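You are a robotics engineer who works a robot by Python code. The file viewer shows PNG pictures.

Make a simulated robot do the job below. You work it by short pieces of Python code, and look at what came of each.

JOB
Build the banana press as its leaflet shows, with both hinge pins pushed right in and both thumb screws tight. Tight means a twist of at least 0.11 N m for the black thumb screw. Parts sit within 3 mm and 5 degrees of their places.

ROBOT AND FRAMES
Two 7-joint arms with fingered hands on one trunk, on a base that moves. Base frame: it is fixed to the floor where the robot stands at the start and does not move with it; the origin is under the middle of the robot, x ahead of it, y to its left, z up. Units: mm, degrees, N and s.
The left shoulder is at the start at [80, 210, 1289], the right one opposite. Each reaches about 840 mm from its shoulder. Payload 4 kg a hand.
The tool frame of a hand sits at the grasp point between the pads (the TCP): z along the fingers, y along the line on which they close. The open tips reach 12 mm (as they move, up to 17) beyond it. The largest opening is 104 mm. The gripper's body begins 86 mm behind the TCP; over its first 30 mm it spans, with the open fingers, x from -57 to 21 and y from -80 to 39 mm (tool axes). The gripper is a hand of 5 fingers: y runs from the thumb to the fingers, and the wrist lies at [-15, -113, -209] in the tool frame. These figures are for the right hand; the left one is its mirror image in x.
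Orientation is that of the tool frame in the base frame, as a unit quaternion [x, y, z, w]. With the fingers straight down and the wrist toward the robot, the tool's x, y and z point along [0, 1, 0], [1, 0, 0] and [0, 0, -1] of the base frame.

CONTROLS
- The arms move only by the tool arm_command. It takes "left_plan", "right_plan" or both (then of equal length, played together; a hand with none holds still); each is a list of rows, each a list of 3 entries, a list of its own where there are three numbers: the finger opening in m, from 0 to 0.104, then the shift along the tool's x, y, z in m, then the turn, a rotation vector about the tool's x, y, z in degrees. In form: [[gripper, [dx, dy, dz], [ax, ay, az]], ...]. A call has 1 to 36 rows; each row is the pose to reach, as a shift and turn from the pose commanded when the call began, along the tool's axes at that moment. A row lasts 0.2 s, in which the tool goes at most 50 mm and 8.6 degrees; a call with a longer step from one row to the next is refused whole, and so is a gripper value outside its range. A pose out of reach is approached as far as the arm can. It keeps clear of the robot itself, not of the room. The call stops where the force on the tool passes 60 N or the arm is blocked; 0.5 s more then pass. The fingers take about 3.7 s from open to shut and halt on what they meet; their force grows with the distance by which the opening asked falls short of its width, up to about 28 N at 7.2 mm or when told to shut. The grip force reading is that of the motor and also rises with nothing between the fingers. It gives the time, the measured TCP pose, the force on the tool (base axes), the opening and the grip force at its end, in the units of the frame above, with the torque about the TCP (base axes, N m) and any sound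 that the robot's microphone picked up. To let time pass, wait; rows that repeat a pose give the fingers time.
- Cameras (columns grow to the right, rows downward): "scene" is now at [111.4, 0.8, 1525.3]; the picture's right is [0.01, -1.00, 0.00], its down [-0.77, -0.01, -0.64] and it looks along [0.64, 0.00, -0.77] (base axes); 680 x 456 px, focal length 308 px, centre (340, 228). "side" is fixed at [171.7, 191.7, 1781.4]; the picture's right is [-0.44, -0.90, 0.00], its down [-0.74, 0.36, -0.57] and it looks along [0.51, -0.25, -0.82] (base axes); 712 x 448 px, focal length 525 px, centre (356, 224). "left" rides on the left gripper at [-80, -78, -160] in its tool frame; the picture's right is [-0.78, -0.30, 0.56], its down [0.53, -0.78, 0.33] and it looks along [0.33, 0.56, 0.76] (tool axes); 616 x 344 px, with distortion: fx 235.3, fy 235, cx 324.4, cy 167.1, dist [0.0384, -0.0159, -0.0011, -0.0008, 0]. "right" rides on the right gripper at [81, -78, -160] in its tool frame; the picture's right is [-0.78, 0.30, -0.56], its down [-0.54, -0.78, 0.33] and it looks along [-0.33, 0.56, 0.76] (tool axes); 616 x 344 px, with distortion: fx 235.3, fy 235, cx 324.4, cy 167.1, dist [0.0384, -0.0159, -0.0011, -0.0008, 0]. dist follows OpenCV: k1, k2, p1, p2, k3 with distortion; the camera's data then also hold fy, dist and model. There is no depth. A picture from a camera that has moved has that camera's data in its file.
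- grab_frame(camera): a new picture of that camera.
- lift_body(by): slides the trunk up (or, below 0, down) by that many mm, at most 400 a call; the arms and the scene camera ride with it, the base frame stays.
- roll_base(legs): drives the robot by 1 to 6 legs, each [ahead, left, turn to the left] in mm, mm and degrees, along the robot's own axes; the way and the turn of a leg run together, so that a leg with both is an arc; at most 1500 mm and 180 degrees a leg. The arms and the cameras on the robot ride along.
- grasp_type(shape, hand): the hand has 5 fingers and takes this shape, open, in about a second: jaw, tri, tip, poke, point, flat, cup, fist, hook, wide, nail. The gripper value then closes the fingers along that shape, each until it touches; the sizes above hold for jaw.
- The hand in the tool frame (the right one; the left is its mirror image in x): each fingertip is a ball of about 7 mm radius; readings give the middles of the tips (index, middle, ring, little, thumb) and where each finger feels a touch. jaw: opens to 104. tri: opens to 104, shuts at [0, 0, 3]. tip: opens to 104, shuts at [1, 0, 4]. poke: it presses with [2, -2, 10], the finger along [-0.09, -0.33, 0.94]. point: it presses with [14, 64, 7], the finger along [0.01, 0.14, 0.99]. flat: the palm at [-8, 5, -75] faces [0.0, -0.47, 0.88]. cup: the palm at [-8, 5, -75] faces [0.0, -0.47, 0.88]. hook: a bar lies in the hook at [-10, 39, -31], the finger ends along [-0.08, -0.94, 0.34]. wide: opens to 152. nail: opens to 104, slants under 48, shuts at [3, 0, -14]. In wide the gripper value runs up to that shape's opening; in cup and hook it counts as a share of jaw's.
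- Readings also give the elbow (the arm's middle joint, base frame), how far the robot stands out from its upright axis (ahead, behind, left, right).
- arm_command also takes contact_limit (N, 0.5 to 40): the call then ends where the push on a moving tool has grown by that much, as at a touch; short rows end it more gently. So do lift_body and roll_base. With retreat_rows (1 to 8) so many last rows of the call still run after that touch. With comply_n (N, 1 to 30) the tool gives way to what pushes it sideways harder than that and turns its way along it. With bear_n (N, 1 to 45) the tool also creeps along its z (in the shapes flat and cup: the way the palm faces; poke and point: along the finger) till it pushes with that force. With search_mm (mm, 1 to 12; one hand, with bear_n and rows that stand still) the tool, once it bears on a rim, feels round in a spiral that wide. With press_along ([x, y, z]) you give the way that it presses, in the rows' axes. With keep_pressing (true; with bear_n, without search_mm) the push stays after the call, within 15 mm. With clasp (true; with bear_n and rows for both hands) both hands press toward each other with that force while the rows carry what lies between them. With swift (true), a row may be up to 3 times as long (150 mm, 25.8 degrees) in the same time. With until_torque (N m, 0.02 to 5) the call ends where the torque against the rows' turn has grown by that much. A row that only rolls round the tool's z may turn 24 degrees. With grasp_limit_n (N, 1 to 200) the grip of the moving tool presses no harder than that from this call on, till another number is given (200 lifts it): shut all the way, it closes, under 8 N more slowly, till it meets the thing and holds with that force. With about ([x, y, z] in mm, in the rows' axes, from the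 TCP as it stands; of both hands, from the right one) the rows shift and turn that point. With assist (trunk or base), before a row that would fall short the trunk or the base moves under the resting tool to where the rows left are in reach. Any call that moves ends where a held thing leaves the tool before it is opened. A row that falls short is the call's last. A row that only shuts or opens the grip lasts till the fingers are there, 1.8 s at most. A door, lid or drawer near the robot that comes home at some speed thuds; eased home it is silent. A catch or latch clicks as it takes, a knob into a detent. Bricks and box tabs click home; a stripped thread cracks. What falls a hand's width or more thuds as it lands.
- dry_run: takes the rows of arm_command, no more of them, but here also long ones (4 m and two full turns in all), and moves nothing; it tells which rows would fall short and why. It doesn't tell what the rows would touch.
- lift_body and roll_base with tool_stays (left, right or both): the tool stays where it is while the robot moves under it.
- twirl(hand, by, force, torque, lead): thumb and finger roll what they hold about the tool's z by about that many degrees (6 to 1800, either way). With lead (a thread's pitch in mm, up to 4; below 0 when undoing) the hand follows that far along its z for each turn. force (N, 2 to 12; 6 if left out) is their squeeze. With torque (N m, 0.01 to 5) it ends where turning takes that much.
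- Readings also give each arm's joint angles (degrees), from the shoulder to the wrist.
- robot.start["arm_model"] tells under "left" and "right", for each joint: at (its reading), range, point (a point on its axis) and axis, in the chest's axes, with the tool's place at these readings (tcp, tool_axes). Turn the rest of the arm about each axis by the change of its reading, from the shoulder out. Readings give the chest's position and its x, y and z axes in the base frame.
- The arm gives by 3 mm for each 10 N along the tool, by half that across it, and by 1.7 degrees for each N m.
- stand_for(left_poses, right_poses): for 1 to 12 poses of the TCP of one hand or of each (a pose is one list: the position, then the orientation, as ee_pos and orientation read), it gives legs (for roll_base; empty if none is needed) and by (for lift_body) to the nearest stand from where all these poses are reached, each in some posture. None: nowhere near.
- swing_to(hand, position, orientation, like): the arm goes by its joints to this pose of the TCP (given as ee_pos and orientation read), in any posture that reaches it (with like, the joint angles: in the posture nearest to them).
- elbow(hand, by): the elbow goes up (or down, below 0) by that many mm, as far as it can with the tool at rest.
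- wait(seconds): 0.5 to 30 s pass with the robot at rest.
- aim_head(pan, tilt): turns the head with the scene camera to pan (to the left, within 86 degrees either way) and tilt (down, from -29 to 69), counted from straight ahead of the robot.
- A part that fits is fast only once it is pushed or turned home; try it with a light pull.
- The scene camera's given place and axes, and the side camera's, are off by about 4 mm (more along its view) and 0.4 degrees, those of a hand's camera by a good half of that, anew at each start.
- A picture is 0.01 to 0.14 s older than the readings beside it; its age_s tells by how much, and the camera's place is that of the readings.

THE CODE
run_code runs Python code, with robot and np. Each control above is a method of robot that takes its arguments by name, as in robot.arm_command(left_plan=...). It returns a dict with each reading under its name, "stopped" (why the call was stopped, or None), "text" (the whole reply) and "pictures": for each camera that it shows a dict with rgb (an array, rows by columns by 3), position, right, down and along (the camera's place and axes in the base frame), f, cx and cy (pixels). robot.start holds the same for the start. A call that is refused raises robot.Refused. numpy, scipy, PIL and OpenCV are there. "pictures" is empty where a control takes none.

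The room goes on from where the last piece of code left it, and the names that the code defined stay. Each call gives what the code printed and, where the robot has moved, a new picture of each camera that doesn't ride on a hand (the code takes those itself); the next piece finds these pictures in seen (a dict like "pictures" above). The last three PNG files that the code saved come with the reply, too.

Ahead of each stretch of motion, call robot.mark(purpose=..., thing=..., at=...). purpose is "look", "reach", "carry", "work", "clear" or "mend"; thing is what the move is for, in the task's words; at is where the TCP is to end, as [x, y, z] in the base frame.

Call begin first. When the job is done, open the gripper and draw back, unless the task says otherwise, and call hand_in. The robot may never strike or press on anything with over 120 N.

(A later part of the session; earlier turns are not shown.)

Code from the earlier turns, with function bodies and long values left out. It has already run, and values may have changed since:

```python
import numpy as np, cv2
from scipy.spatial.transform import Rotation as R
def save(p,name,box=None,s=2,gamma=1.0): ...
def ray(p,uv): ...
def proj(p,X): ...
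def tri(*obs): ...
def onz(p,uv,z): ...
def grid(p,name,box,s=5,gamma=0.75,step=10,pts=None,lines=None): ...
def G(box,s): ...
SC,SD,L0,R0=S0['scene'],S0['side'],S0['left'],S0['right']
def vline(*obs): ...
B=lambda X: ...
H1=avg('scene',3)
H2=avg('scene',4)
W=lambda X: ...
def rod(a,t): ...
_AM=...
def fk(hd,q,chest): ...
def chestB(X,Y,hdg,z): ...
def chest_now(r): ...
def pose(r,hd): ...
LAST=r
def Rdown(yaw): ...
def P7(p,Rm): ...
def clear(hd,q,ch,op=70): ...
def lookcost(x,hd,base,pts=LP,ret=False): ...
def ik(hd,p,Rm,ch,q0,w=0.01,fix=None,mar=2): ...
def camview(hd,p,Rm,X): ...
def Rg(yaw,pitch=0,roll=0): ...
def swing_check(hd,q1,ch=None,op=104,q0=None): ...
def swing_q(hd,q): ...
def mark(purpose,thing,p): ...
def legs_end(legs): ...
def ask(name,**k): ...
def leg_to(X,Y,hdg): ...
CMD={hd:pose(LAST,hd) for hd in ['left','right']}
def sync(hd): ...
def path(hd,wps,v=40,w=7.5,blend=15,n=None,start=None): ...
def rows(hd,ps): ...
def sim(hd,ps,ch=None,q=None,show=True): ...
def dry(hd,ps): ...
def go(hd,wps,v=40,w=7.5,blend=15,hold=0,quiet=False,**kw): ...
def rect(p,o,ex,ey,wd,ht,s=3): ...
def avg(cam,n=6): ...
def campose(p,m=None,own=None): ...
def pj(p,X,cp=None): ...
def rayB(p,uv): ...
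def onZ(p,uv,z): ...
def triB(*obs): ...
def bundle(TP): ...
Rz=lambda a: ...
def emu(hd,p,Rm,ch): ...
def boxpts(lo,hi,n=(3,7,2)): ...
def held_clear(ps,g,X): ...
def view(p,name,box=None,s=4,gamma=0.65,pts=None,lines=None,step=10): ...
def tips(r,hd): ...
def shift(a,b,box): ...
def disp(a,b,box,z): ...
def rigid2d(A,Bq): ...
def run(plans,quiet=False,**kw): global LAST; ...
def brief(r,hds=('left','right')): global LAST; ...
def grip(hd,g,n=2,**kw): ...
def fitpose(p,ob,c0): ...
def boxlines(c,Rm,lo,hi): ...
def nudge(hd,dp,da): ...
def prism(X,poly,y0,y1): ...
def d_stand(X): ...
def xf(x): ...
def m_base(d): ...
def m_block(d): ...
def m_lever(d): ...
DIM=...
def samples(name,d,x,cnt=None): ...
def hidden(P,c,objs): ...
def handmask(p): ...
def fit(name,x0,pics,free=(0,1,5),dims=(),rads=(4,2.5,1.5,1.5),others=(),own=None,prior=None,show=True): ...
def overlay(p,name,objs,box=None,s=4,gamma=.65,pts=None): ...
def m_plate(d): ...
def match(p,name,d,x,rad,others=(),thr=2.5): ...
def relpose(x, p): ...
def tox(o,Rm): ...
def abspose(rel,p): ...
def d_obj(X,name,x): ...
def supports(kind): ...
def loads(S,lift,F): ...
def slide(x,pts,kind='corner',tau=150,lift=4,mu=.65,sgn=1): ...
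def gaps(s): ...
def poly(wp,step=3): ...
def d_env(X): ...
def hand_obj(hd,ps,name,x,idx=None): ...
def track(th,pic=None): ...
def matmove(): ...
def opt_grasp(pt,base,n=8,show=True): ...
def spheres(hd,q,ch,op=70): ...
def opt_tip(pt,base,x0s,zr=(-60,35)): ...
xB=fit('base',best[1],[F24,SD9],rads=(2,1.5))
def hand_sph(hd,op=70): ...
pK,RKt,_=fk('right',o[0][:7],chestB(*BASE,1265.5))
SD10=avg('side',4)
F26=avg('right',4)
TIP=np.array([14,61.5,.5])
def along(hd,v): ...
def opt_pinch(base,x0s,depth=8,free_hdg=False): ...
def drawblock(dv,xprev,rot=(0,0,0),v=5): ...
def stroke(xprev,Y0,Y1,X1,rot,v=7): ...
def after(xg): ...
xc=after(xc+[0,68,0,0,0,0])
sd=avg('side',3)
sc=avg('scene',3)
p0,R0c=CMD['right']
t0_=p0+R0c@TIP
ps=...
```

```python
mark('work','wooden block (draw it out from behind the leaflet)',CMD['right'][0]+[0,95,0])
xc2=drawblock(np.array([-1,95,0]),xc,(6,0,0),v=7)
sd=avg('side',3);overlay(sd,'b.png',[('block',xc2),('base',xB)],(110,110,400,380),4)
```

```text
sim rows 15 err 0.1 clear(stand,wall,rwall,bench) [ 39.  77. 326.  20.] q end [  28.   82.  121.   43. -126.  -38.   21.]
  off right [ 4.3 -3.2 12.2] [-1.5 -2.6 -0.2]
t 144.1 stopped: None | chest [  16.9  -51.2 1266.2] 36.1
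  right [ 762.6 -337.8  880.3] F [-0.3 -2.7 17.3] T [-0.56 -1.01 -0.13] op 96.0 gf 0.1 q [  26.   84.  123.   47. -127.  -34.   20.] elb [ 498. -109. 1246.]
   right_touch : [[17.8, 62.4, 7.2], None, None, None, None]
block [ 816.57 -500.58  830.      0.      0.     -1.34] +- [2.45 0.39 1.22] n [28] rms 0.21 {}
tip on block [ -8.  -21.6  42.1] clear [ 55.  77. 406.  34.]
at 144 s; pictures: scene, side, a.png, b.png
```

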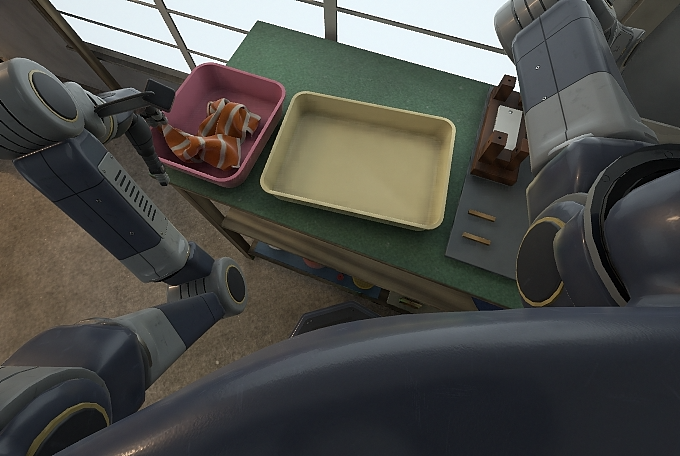

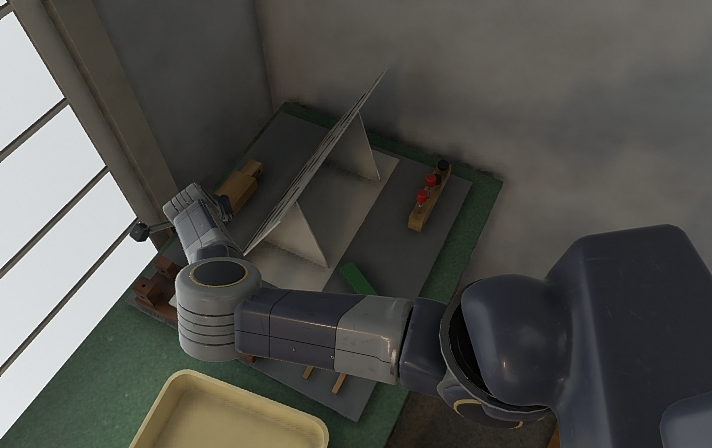

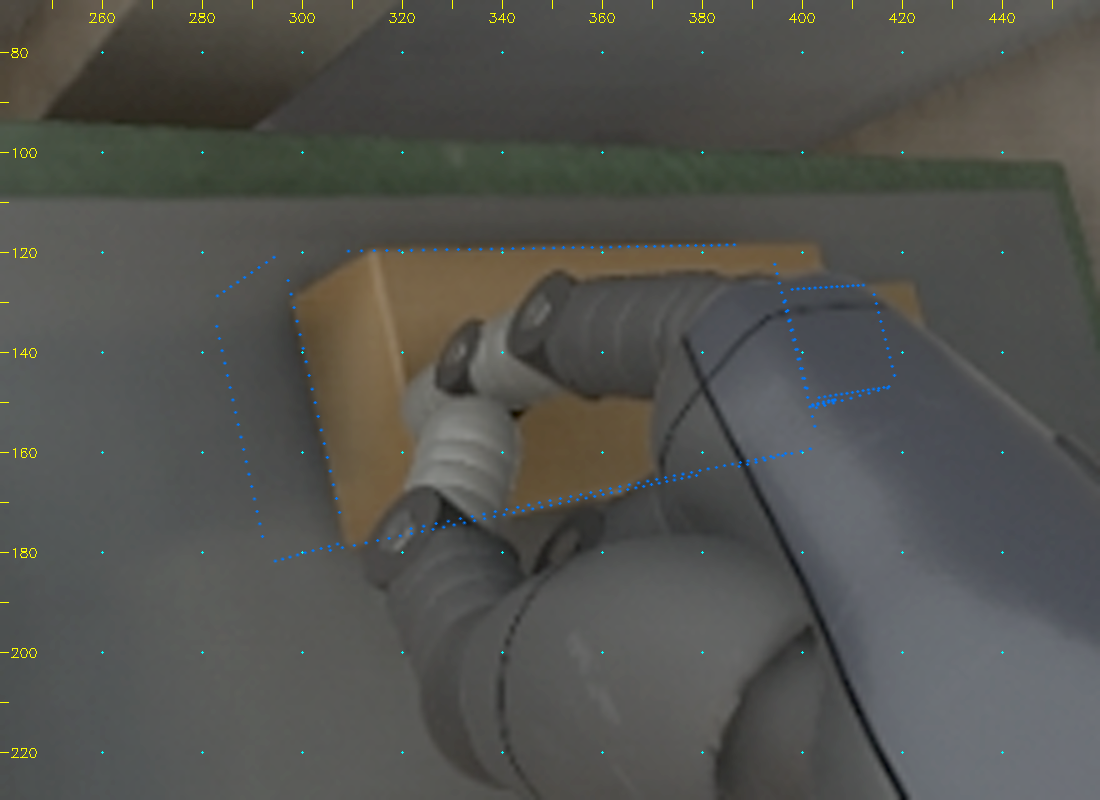

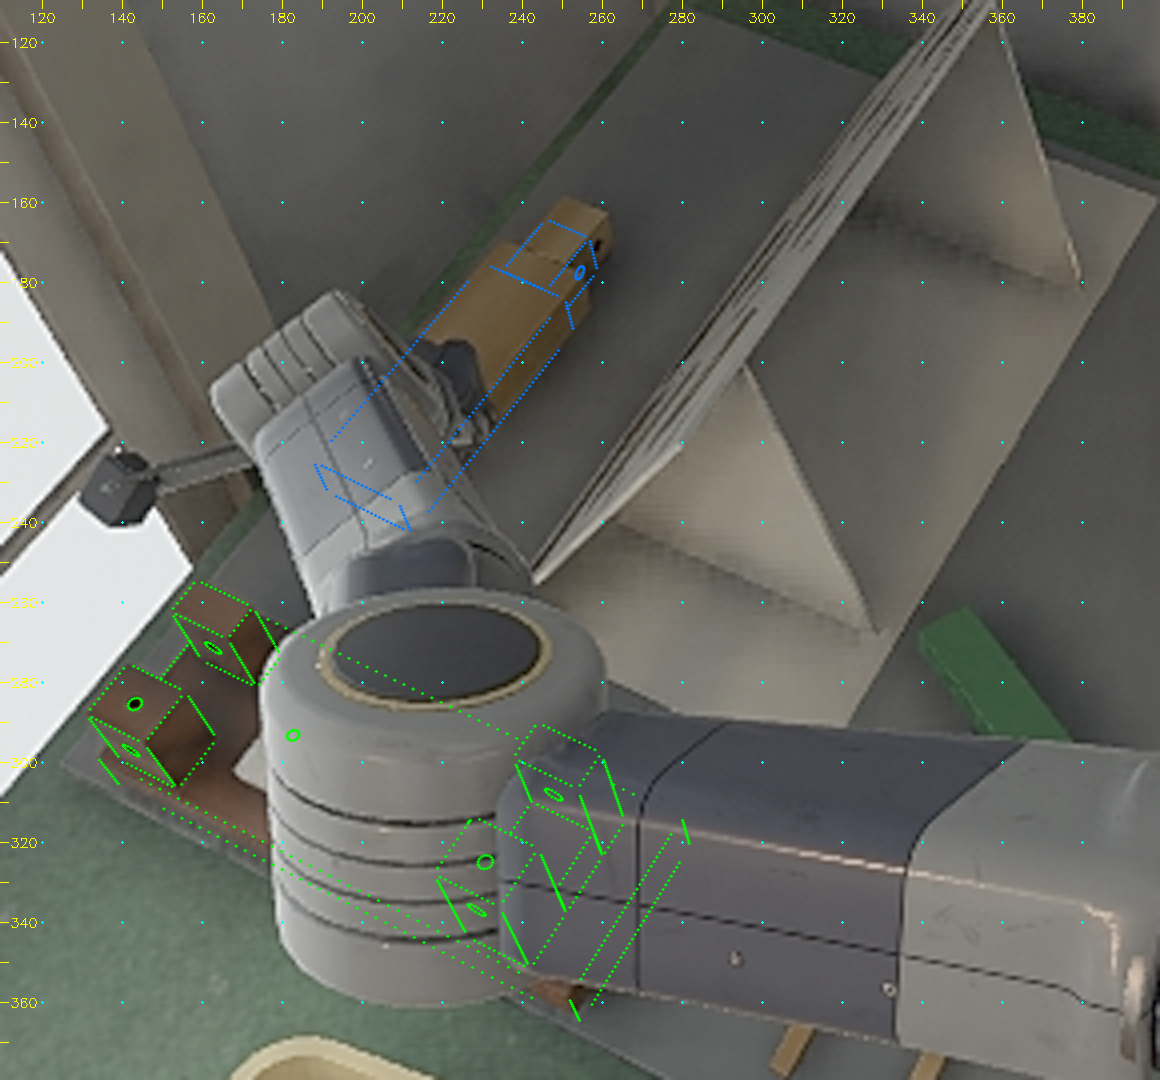

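```python
xc2=after(xc2+[0,-20,0,0,0,0])
p0,R0c=CMD['right'];t0_=p0+R0c@TIP;print(t0_,np.degrees(R.from_matrix(R0c@RKt.T).as_rotvec()).round(1))
R1=R.from_rotvec(np.radians((8,0,0))).as_matrix()@R0c
a=path('right',[(np.r_[t0_[0],t0_[1]-3,880]-R0c@TIP,R0c),(np.array([815,-432,880])-R0c@TIP,R0c),(np.array([814,-432,856])-R0c@TIP,R0c)],v=18,blend=5)
b=path('right',[(np.array([811,-330,856])-R1@TIP,R1)],v=7,w=2,start=a[-1][:2]);ps=a+[a[-1]]+b
Q,cm,_=sim('right',ps);print(cm[:,0].round(),hand_obj('right',ps,'base',xB))
```

```text
block [ 817.16 -520.43  830.      0.      0.     -0.83] +- [2.77 0.4  1.17] n [34] rms 0.12 {}
tip on block [-7.6 -1.7 42.1] clear [ 55.  77. 406.  34.] leaflet [-0.   0.1  0. ]
[ 811. -367.  856.] [2.  5.  0.3]
sim rows 25 err 0.0 clear(stand,wall,rwall,bench) [ 48.  74. 344.  19.] q end [  29.   86.  128.   45. -124.  -40.   16.]
[52. 60. 61. 62. 63. 62. 53. 49. 49. 50. 51. 51. 50. 50. 50. 50. 50. 49. 49. 49. 49. 48. 48. 48. 48.] [ 64.  70.  83.  98. 111. 122. 109. 102. 102. 101. 101. 101.  99.  93.  88.  83.  78.  73.  68.  62.  56.  50.  44.  38.  35.]
at 144 s; pictures: a.png
```

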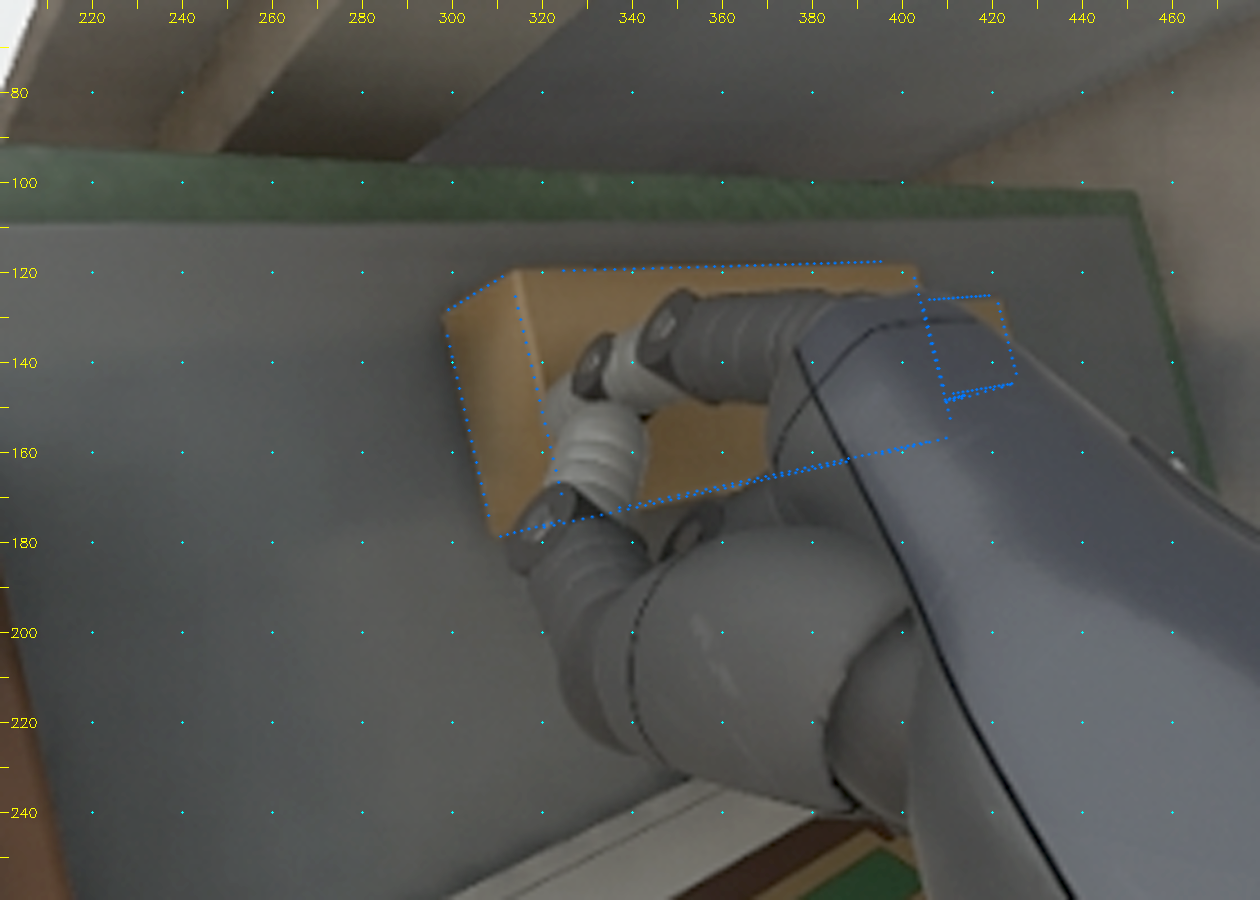

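```python
a=path('right',[(np.r_[t0_[0],t0_[1]-3,880]-R0c@TIP,R0c),(np.array([816,-430,880])-R0c@TIP,R0c),(np.array([815,-430,856])-R0c@TIP,R0c)],v=18,blend=5)
b=path('right',[(np.array([813,-334,856])-R1@TIP,R1)],v=7,w=2,start=a[-1][:2]);ps=a+[a[-1]]+b
mark('work','wooden block (draw it out from behind the leaflet)',ps[-1][0])
r=run({'right':ps})
xc3=after(xc2+[0,75,0,0,0,0])
sd=avg('side',3);overlay(sd,'b.png',[('block',xc3),('base',xB)],(110,110,400,380),4)
```

```text
off right [ 6.9 -3.4 10.3] [-2.  -2.8 -0.2]
t 149.3 stopped: None | chest [  18.4  -51.8 1266.2] 36.1
  right [ 767.1 -307.1  882.8] F [ 1.5 -4.7 17. ] T [-0.68 -0.96 -0.25] op 96.0 gf 0.0 q [  27.   86.  124.   48. -118.  -37.   13.] elb [ 498. -109. 1255.]
   right_touch : [[10.5, 66.3, 5.5], None, None, None, None]
block [ 817.04 -410.81  830.      0.      0.     -0.36] +- [0.65 0.24 0.36] n [96] rms 0.37 {}
tip on block [  1.5 -79.1  39.5] clear [ 58.  73. 425.  35.] leaflet [0.1 0.  0. ]
at 149 s; pictures: scene, side, a.png, b.png
```

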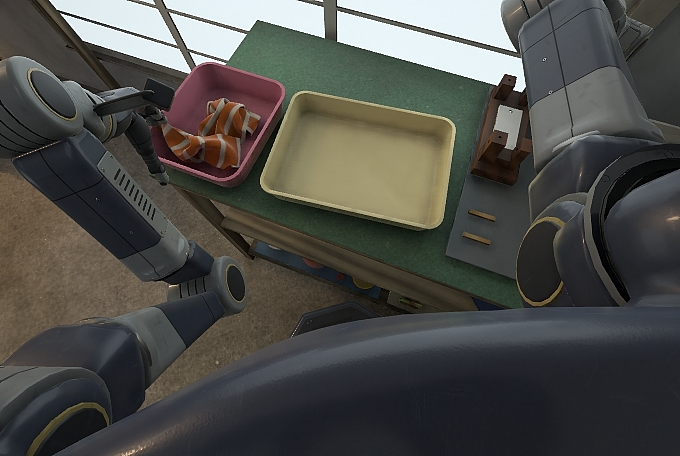

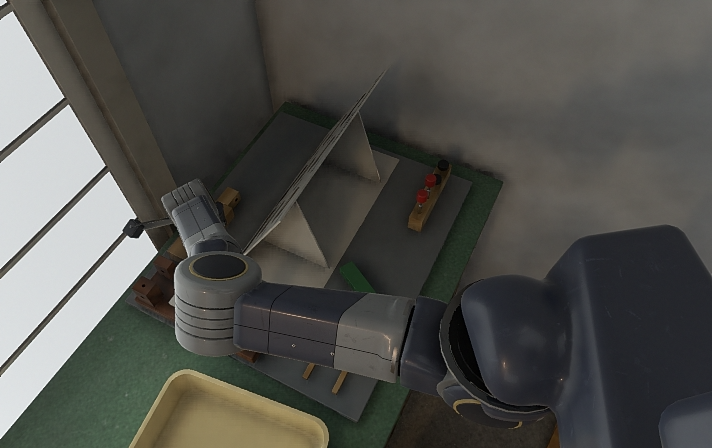

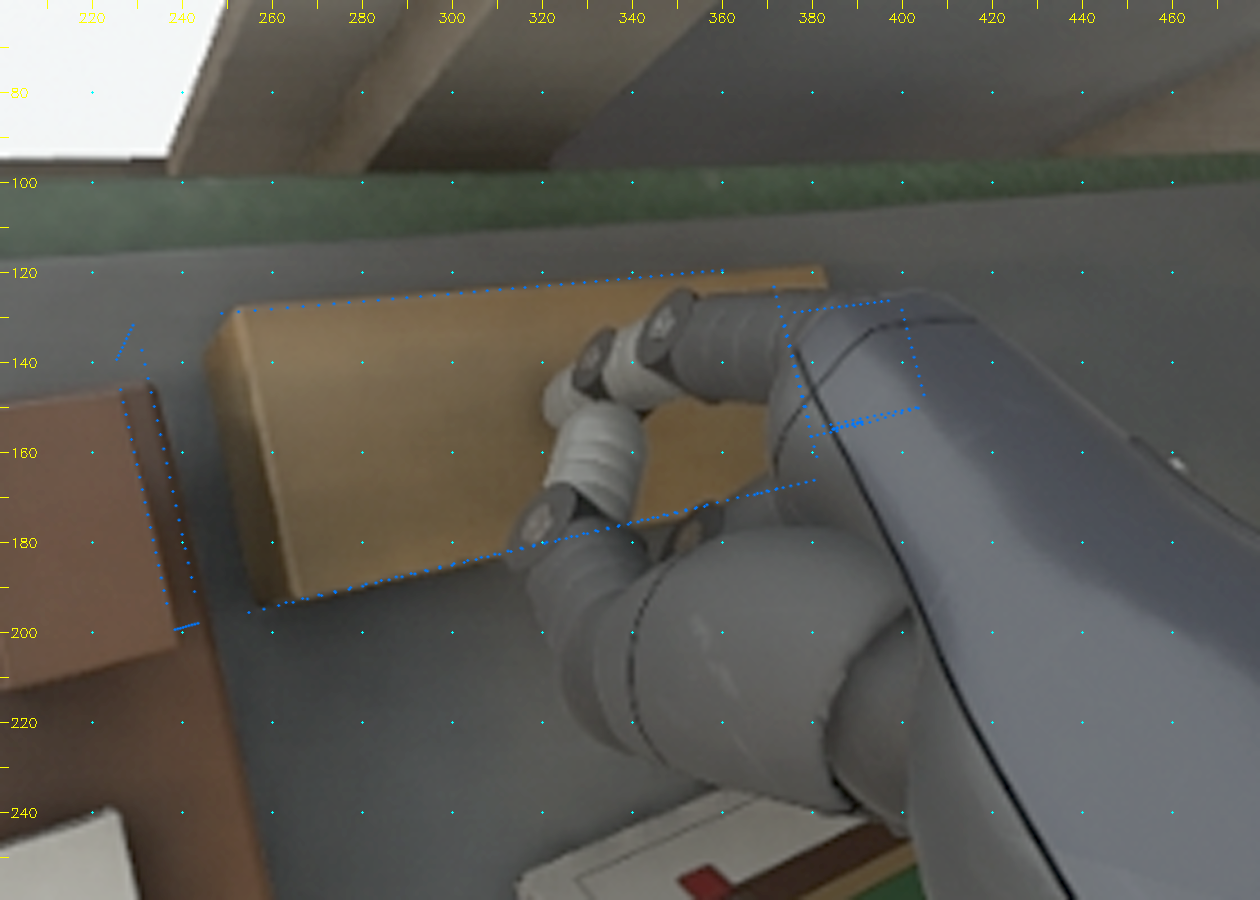

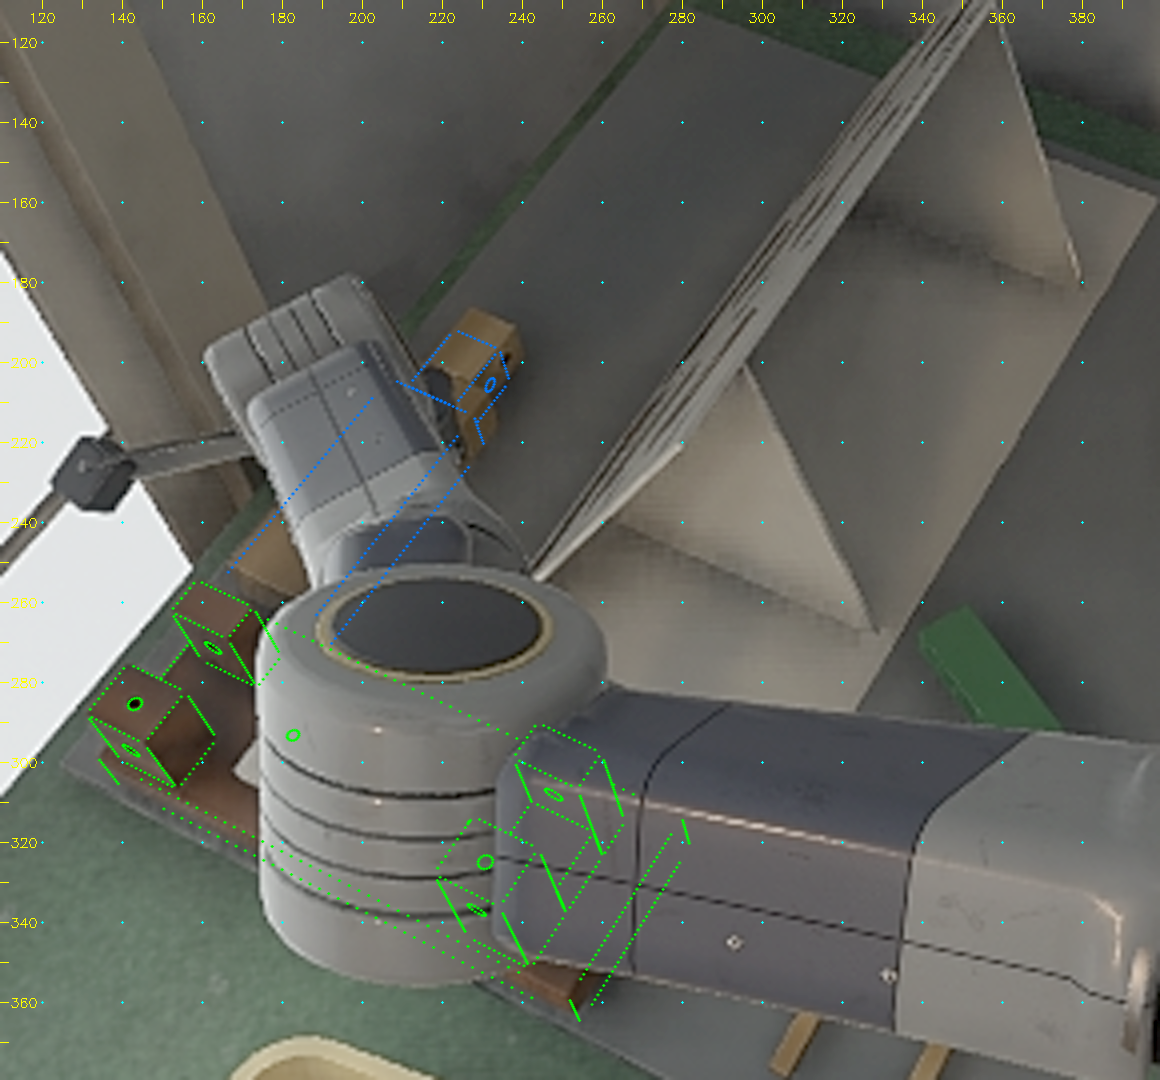

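```python
F=avg('right',3);F['mask']=F26['mask']
xc3=fit('block',xc3+[0,-19,0,0,0,0],[F],rads=(3,2,1.5))
qh=np.array(robot.start['right_joint angles']);print(qh,robot.start['left_joint angles'],LAST['left_joint angles'])
ch=chest_now(LAST)
p0,R0c=CMD['right']
ps=path('right',[(p0+[0,0,60],R0c),(p0+[-10,30,140],R0c),(p0+[-90,170,200],R0c)],v=40)
Q,cm,_=sim('right',ps);print(hand_obj('right',ps,'base',xB))
print(swing_check('right',qh,ch,q0=Q[-1]))
for t in np.linspace(0,1,9):
    q=Q[-1]+t*(qh-Q[-1]);p,Rm,P=fk('right',q,ch);print(p.round(),P[3].round(),clear('right',q,ch).min(0).round())
for h in range(36,-85,-10):
    c=chestB(20.5,-50.5,h,1266);print(h,clear('right',qh,c,104).min(0).round(),clear('left',LAST['left_joint angles'],c,104).min(0).round())
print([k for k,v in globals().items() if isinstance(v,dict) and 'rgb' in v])
```

```text
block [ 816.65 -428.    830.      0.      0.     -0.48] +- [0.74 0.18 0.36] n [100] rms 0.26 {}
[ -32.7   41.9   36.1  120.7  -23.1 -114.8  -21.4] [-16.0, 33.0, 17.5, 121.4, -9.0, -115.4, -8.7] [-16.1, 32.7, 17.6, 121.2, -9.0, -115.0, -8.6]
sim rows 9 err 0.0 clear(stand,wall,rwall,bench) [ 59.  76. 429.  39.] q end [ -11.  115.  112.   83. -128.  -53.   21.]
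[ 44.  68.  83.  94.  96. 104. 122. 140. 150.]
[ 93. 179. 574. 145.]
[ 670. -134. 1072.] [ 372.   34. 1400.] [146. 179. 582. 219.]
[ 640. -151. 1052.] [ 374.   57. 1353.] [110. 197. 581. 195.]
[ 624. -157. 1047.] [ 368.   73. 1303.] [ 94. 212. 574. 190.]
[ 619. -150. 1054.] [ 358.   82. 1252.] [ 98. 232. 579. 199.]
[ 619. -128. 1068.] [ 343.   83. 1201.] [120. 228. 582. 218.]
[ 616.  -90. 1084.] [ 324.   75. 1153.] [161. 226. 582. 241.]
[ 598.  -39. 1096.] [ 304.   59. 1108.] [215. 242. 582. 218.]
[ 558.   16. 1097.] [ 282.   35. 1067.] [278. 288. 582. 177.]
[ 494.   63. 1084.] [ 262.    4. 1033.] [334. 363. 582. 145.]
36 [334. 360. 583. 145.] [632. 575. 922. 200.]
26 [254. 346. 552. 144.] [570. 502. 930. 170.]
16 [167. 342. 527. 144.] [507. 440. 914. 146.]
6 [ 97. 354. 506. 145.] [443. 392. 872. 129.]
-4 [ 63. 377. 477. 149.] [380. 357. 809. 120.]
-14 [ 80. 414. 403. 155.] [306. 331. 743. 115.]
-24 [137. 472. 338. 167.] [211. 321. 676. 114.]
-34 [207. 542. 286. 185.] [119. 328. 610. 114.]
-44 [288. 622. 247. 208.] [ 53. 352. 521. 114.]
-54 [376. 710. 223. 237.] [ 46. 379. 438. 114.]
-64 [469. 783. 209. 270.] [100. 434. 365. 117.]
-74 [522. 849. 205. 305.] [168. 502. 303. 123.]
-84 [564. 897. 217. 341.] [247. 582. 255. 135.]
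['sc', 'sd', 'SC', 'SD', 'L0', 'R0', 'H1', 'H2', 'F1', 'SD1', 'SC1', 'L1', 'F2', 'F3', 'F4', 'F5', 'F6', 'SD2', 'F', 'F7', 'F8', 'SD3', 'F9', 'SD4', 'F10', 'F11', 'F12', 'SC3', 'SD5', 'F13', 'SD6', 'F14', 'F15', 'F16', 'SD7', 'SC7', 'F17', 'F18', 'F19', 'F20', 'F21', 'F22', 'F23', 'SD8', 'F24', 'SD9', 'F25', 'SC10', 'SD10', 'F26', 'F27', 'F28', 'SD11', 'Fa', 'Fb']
at 149 s; pictures: none, as the robot has not moved
```

```python
view(H1,'a.png',None,2,step=40);view(H2,'b.png',None,2,step=40);view(SD,'c.png',None,2,step=40)
```

```text
at 149 s; pictures: a.png, b.png, c.png
```

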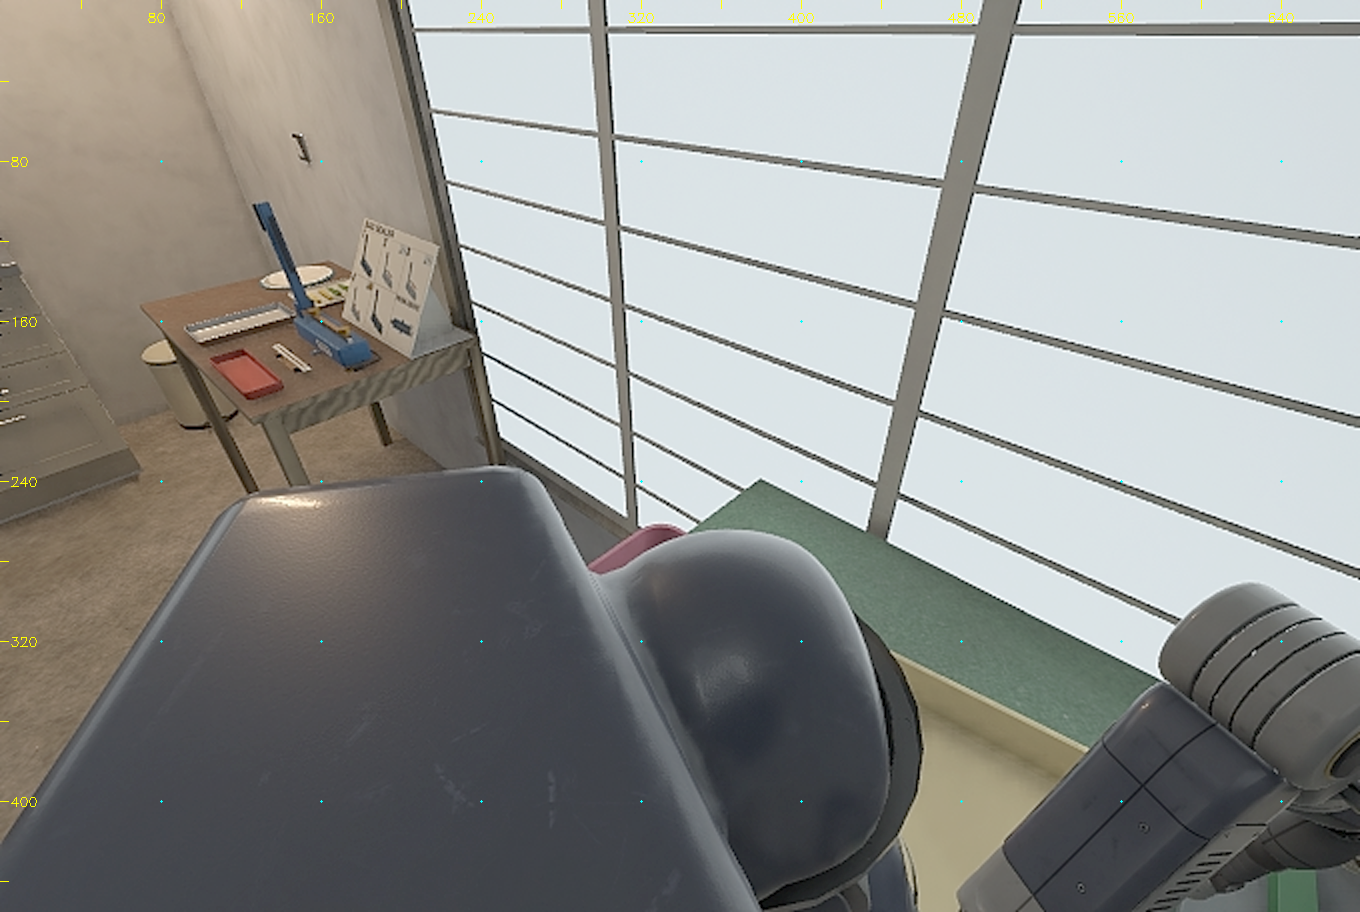

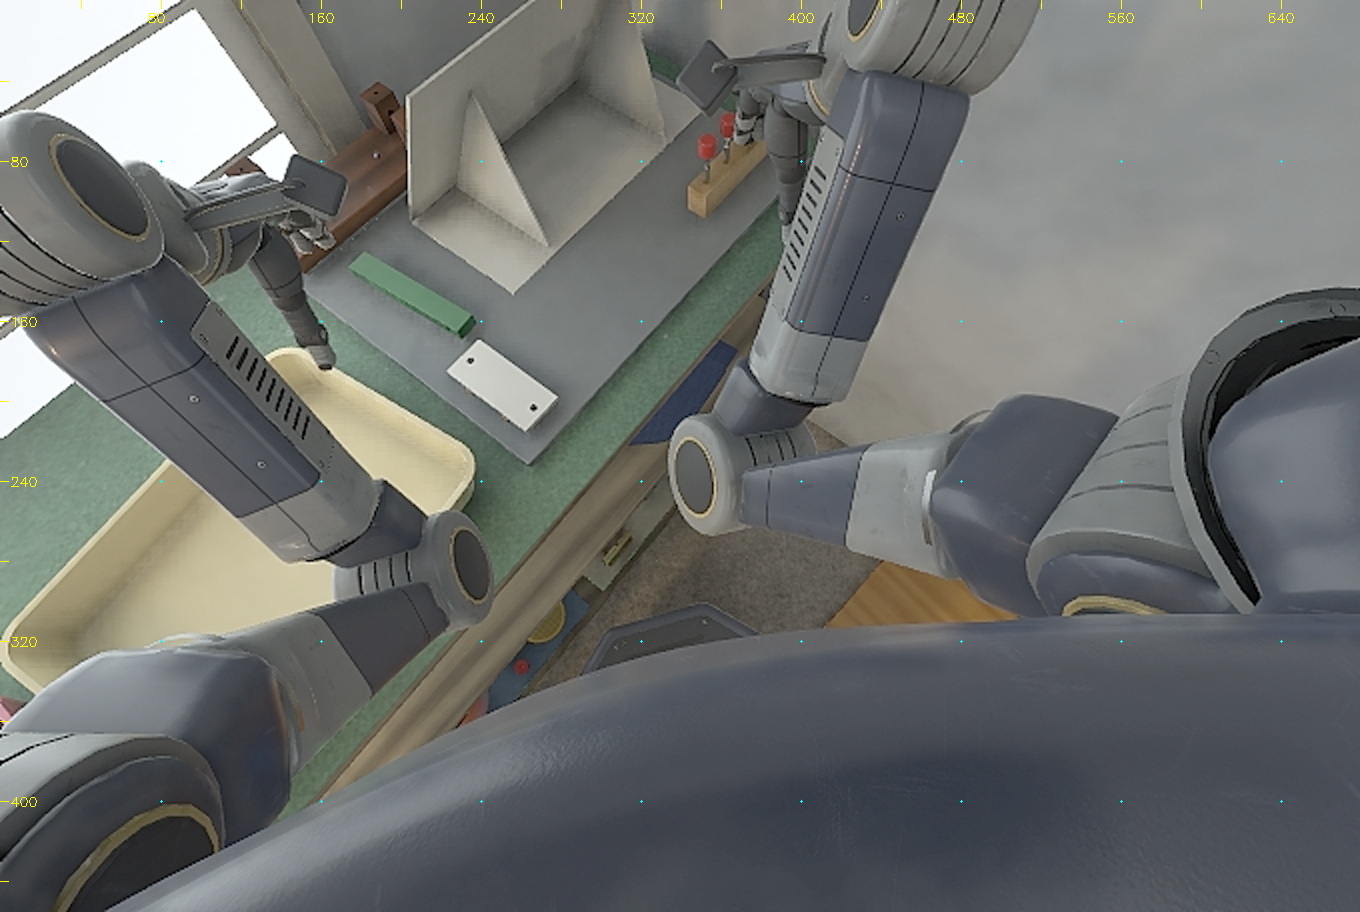

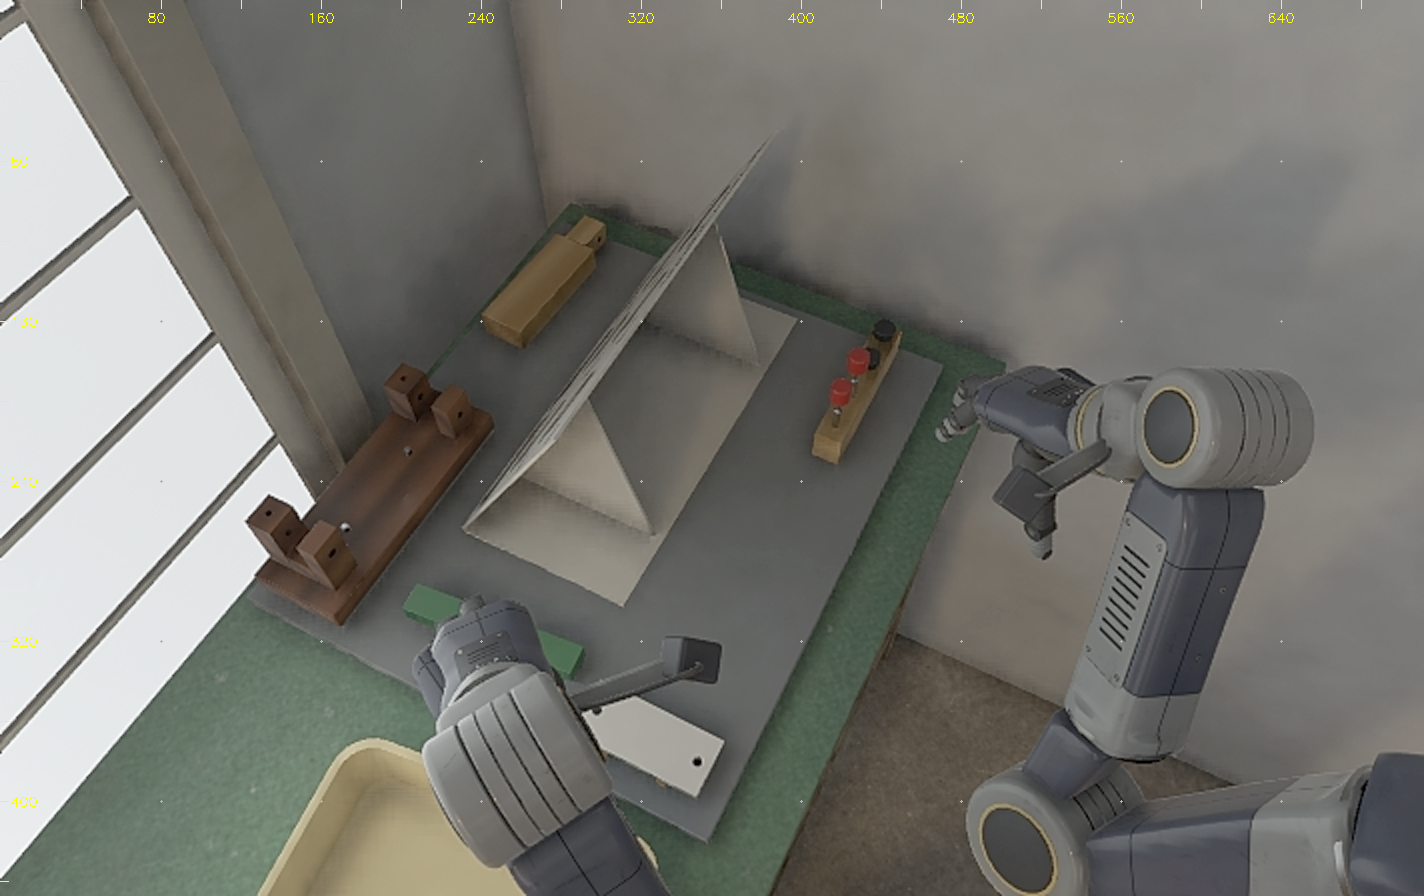

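```python
mark('clear','wooden block',ps[-1][0])
r=run({'right':ps})
F29=avg('right',4);SD12=avg('side',6)
F29['mask']=F26['mask']
overlay(F29,'a.png',[('block',xc3),('base',xB)],(200,40,480,260),4.5)
overlay(SD12,'b.png',[('block',xc3),('base',xB)],(110,150,310,350),5.5)
```

```text
off right [ 1.5 -1.1  0.1] [-0.1 -0.2  0.1]
t 152.4 stopped: None | chest [  20.5  -49.6 1267.3] 36.1
  right [ 671.7 -134.7 1072.6] F [-0.4  0.  -0.5] T [0.   0.05 0.04] op 96.0 gf 0.1 q [ -14.  110.  104.   84. -118.  -57.   16.] elb [ 372.   52. 1374.]
at 152 s; pictures: scene, side, a.png, b.png
```

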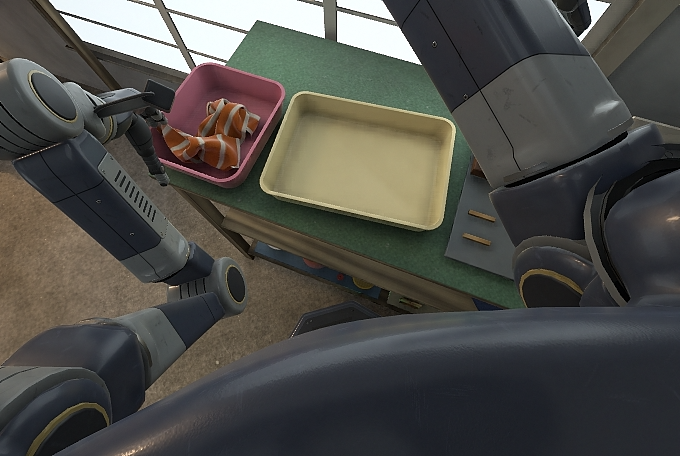

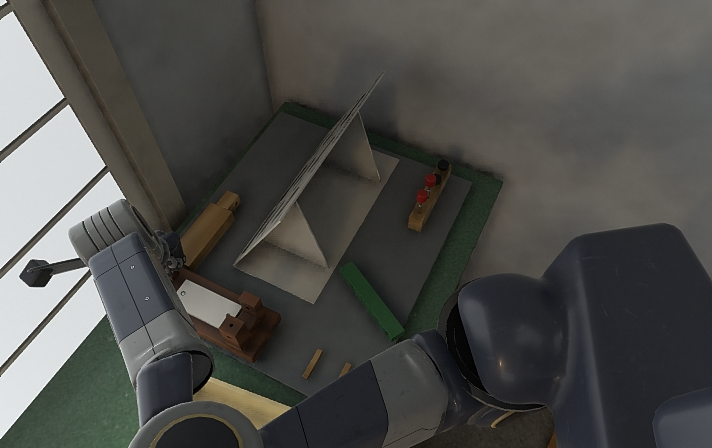

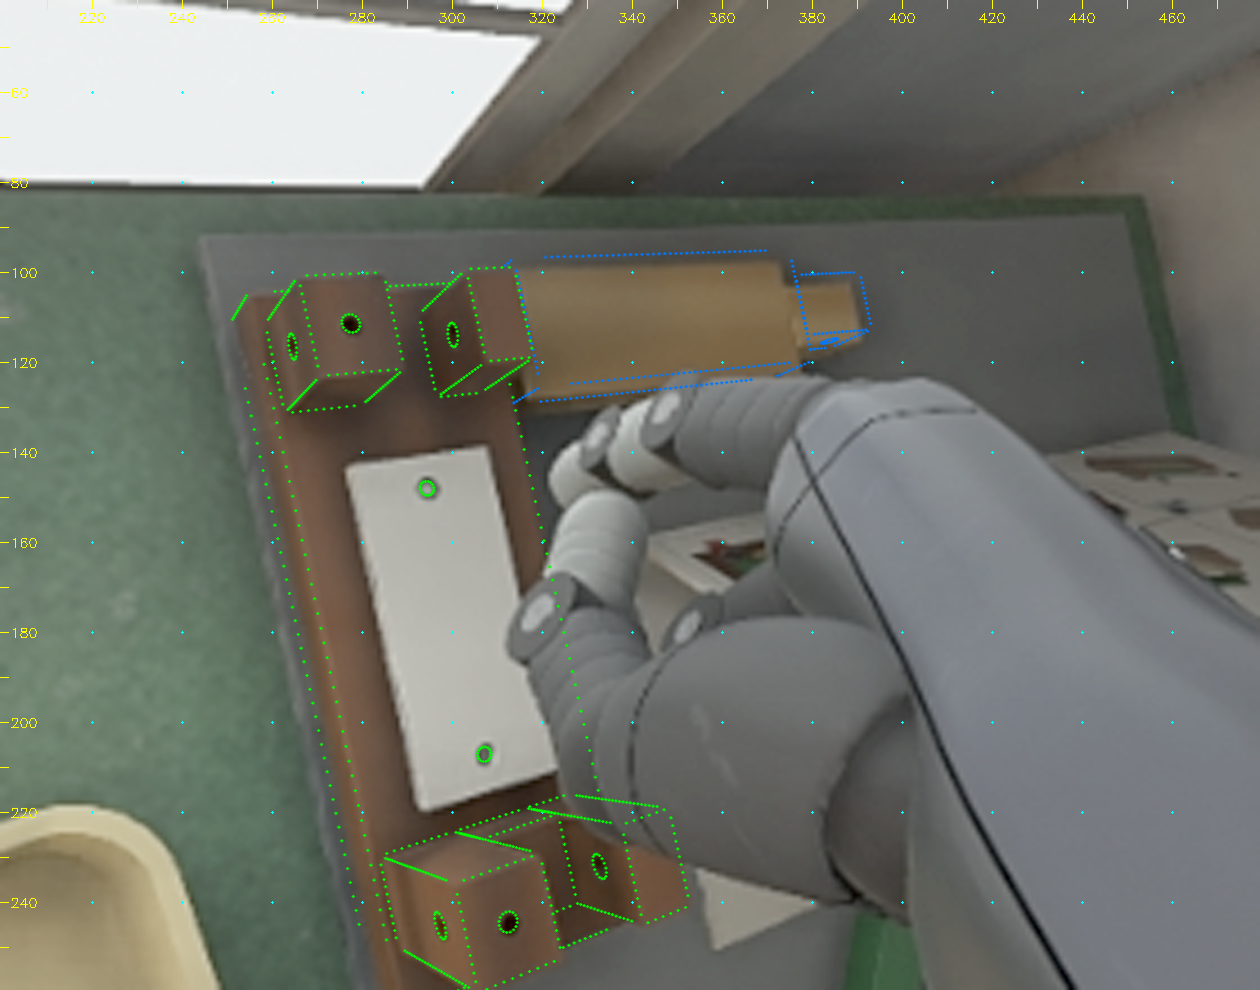

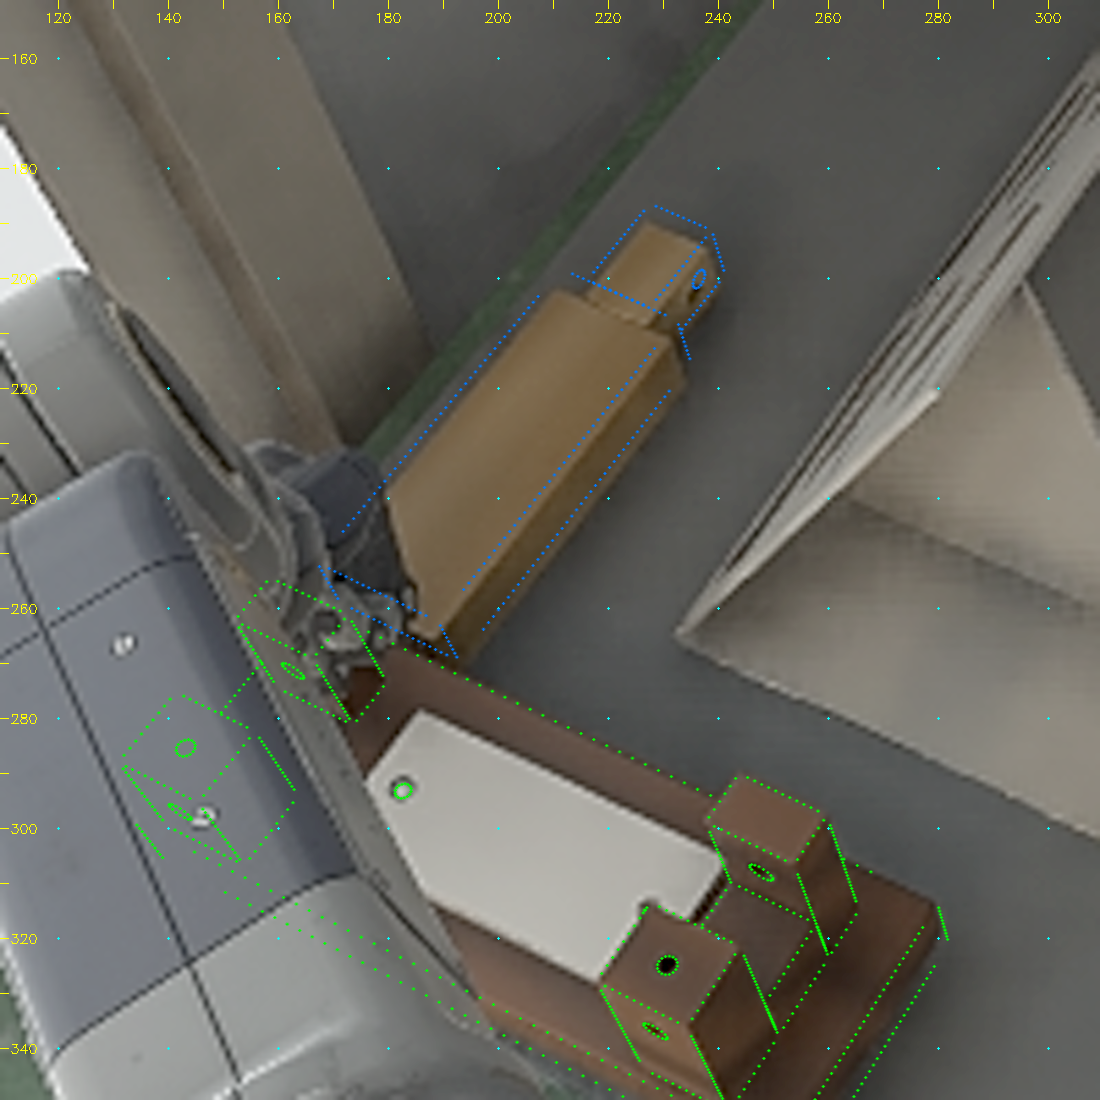

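```python
print(_AM['right']['rng'].T)
ch=chest_now(LAST)
p,Rm,_=fk('right',qh,ch)
qh2,e=ik('right',np.array([450,45,1090.]),Rm,ch,qh);print(qh2.round(),e,swing_check('right',qh2,ch))
print(min(clear('right',qh2,chestB(20.5,-50.5,h,1266),104)[:,0].min() for h in range(36,-80,-2)),min(clear('left',LAST['left_joint angles'],chestB(20.5,-50.5,h,1266),104)[:,0].min() for h in range(36,-80,-2)))
if e<1 and swing_check('right',qh2,ch).min()>60:
    mark('clear','wooden block',[450,45,1090]);r=swing_q('right',qh2);sync('right')
    SD13=avg('side',8);SC13=avg('scene',8)
    xc3=fit('block',xc3+[-4,5,0,0,0,0],[SD13,F29],others=[('base',xB)])
    overlay(SD13,'b.png',[('block',xc3),('base',xB)],(110,150,310,350),5.5)
```

```text
[[-107.  -66. -147.    2. -164. -115. -172.]
 [ 107.  124.  147.  147.  164.  115.  172.]]
[ -53.   51.   54.  130.  -40. -113.  -36.] 0.00346624957260169 [126. 179. 584. 183.]
103.43295476733155 37.265707506298405
t 155.3 stopped: None | chest [  18.2  -49.9 1266.3] 36.1
  right [ 449.8   44.5 1089.9] F [ 0.2 -0.6  0.7] T [ 0.02 -0.    0.  ] op 96.0 gf 0.1 q [ -61.   62.   64.  131.  -50. -103.  -46.] elb [ 152.   81. 1119.]
block [ 811.86 -420.36  830.      0.      0.     -0.46] +- [1.08 1.25 0.19] n [261, 98] rms 0.23 {}
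at 155 s; pictures: scene, side, b.png
```

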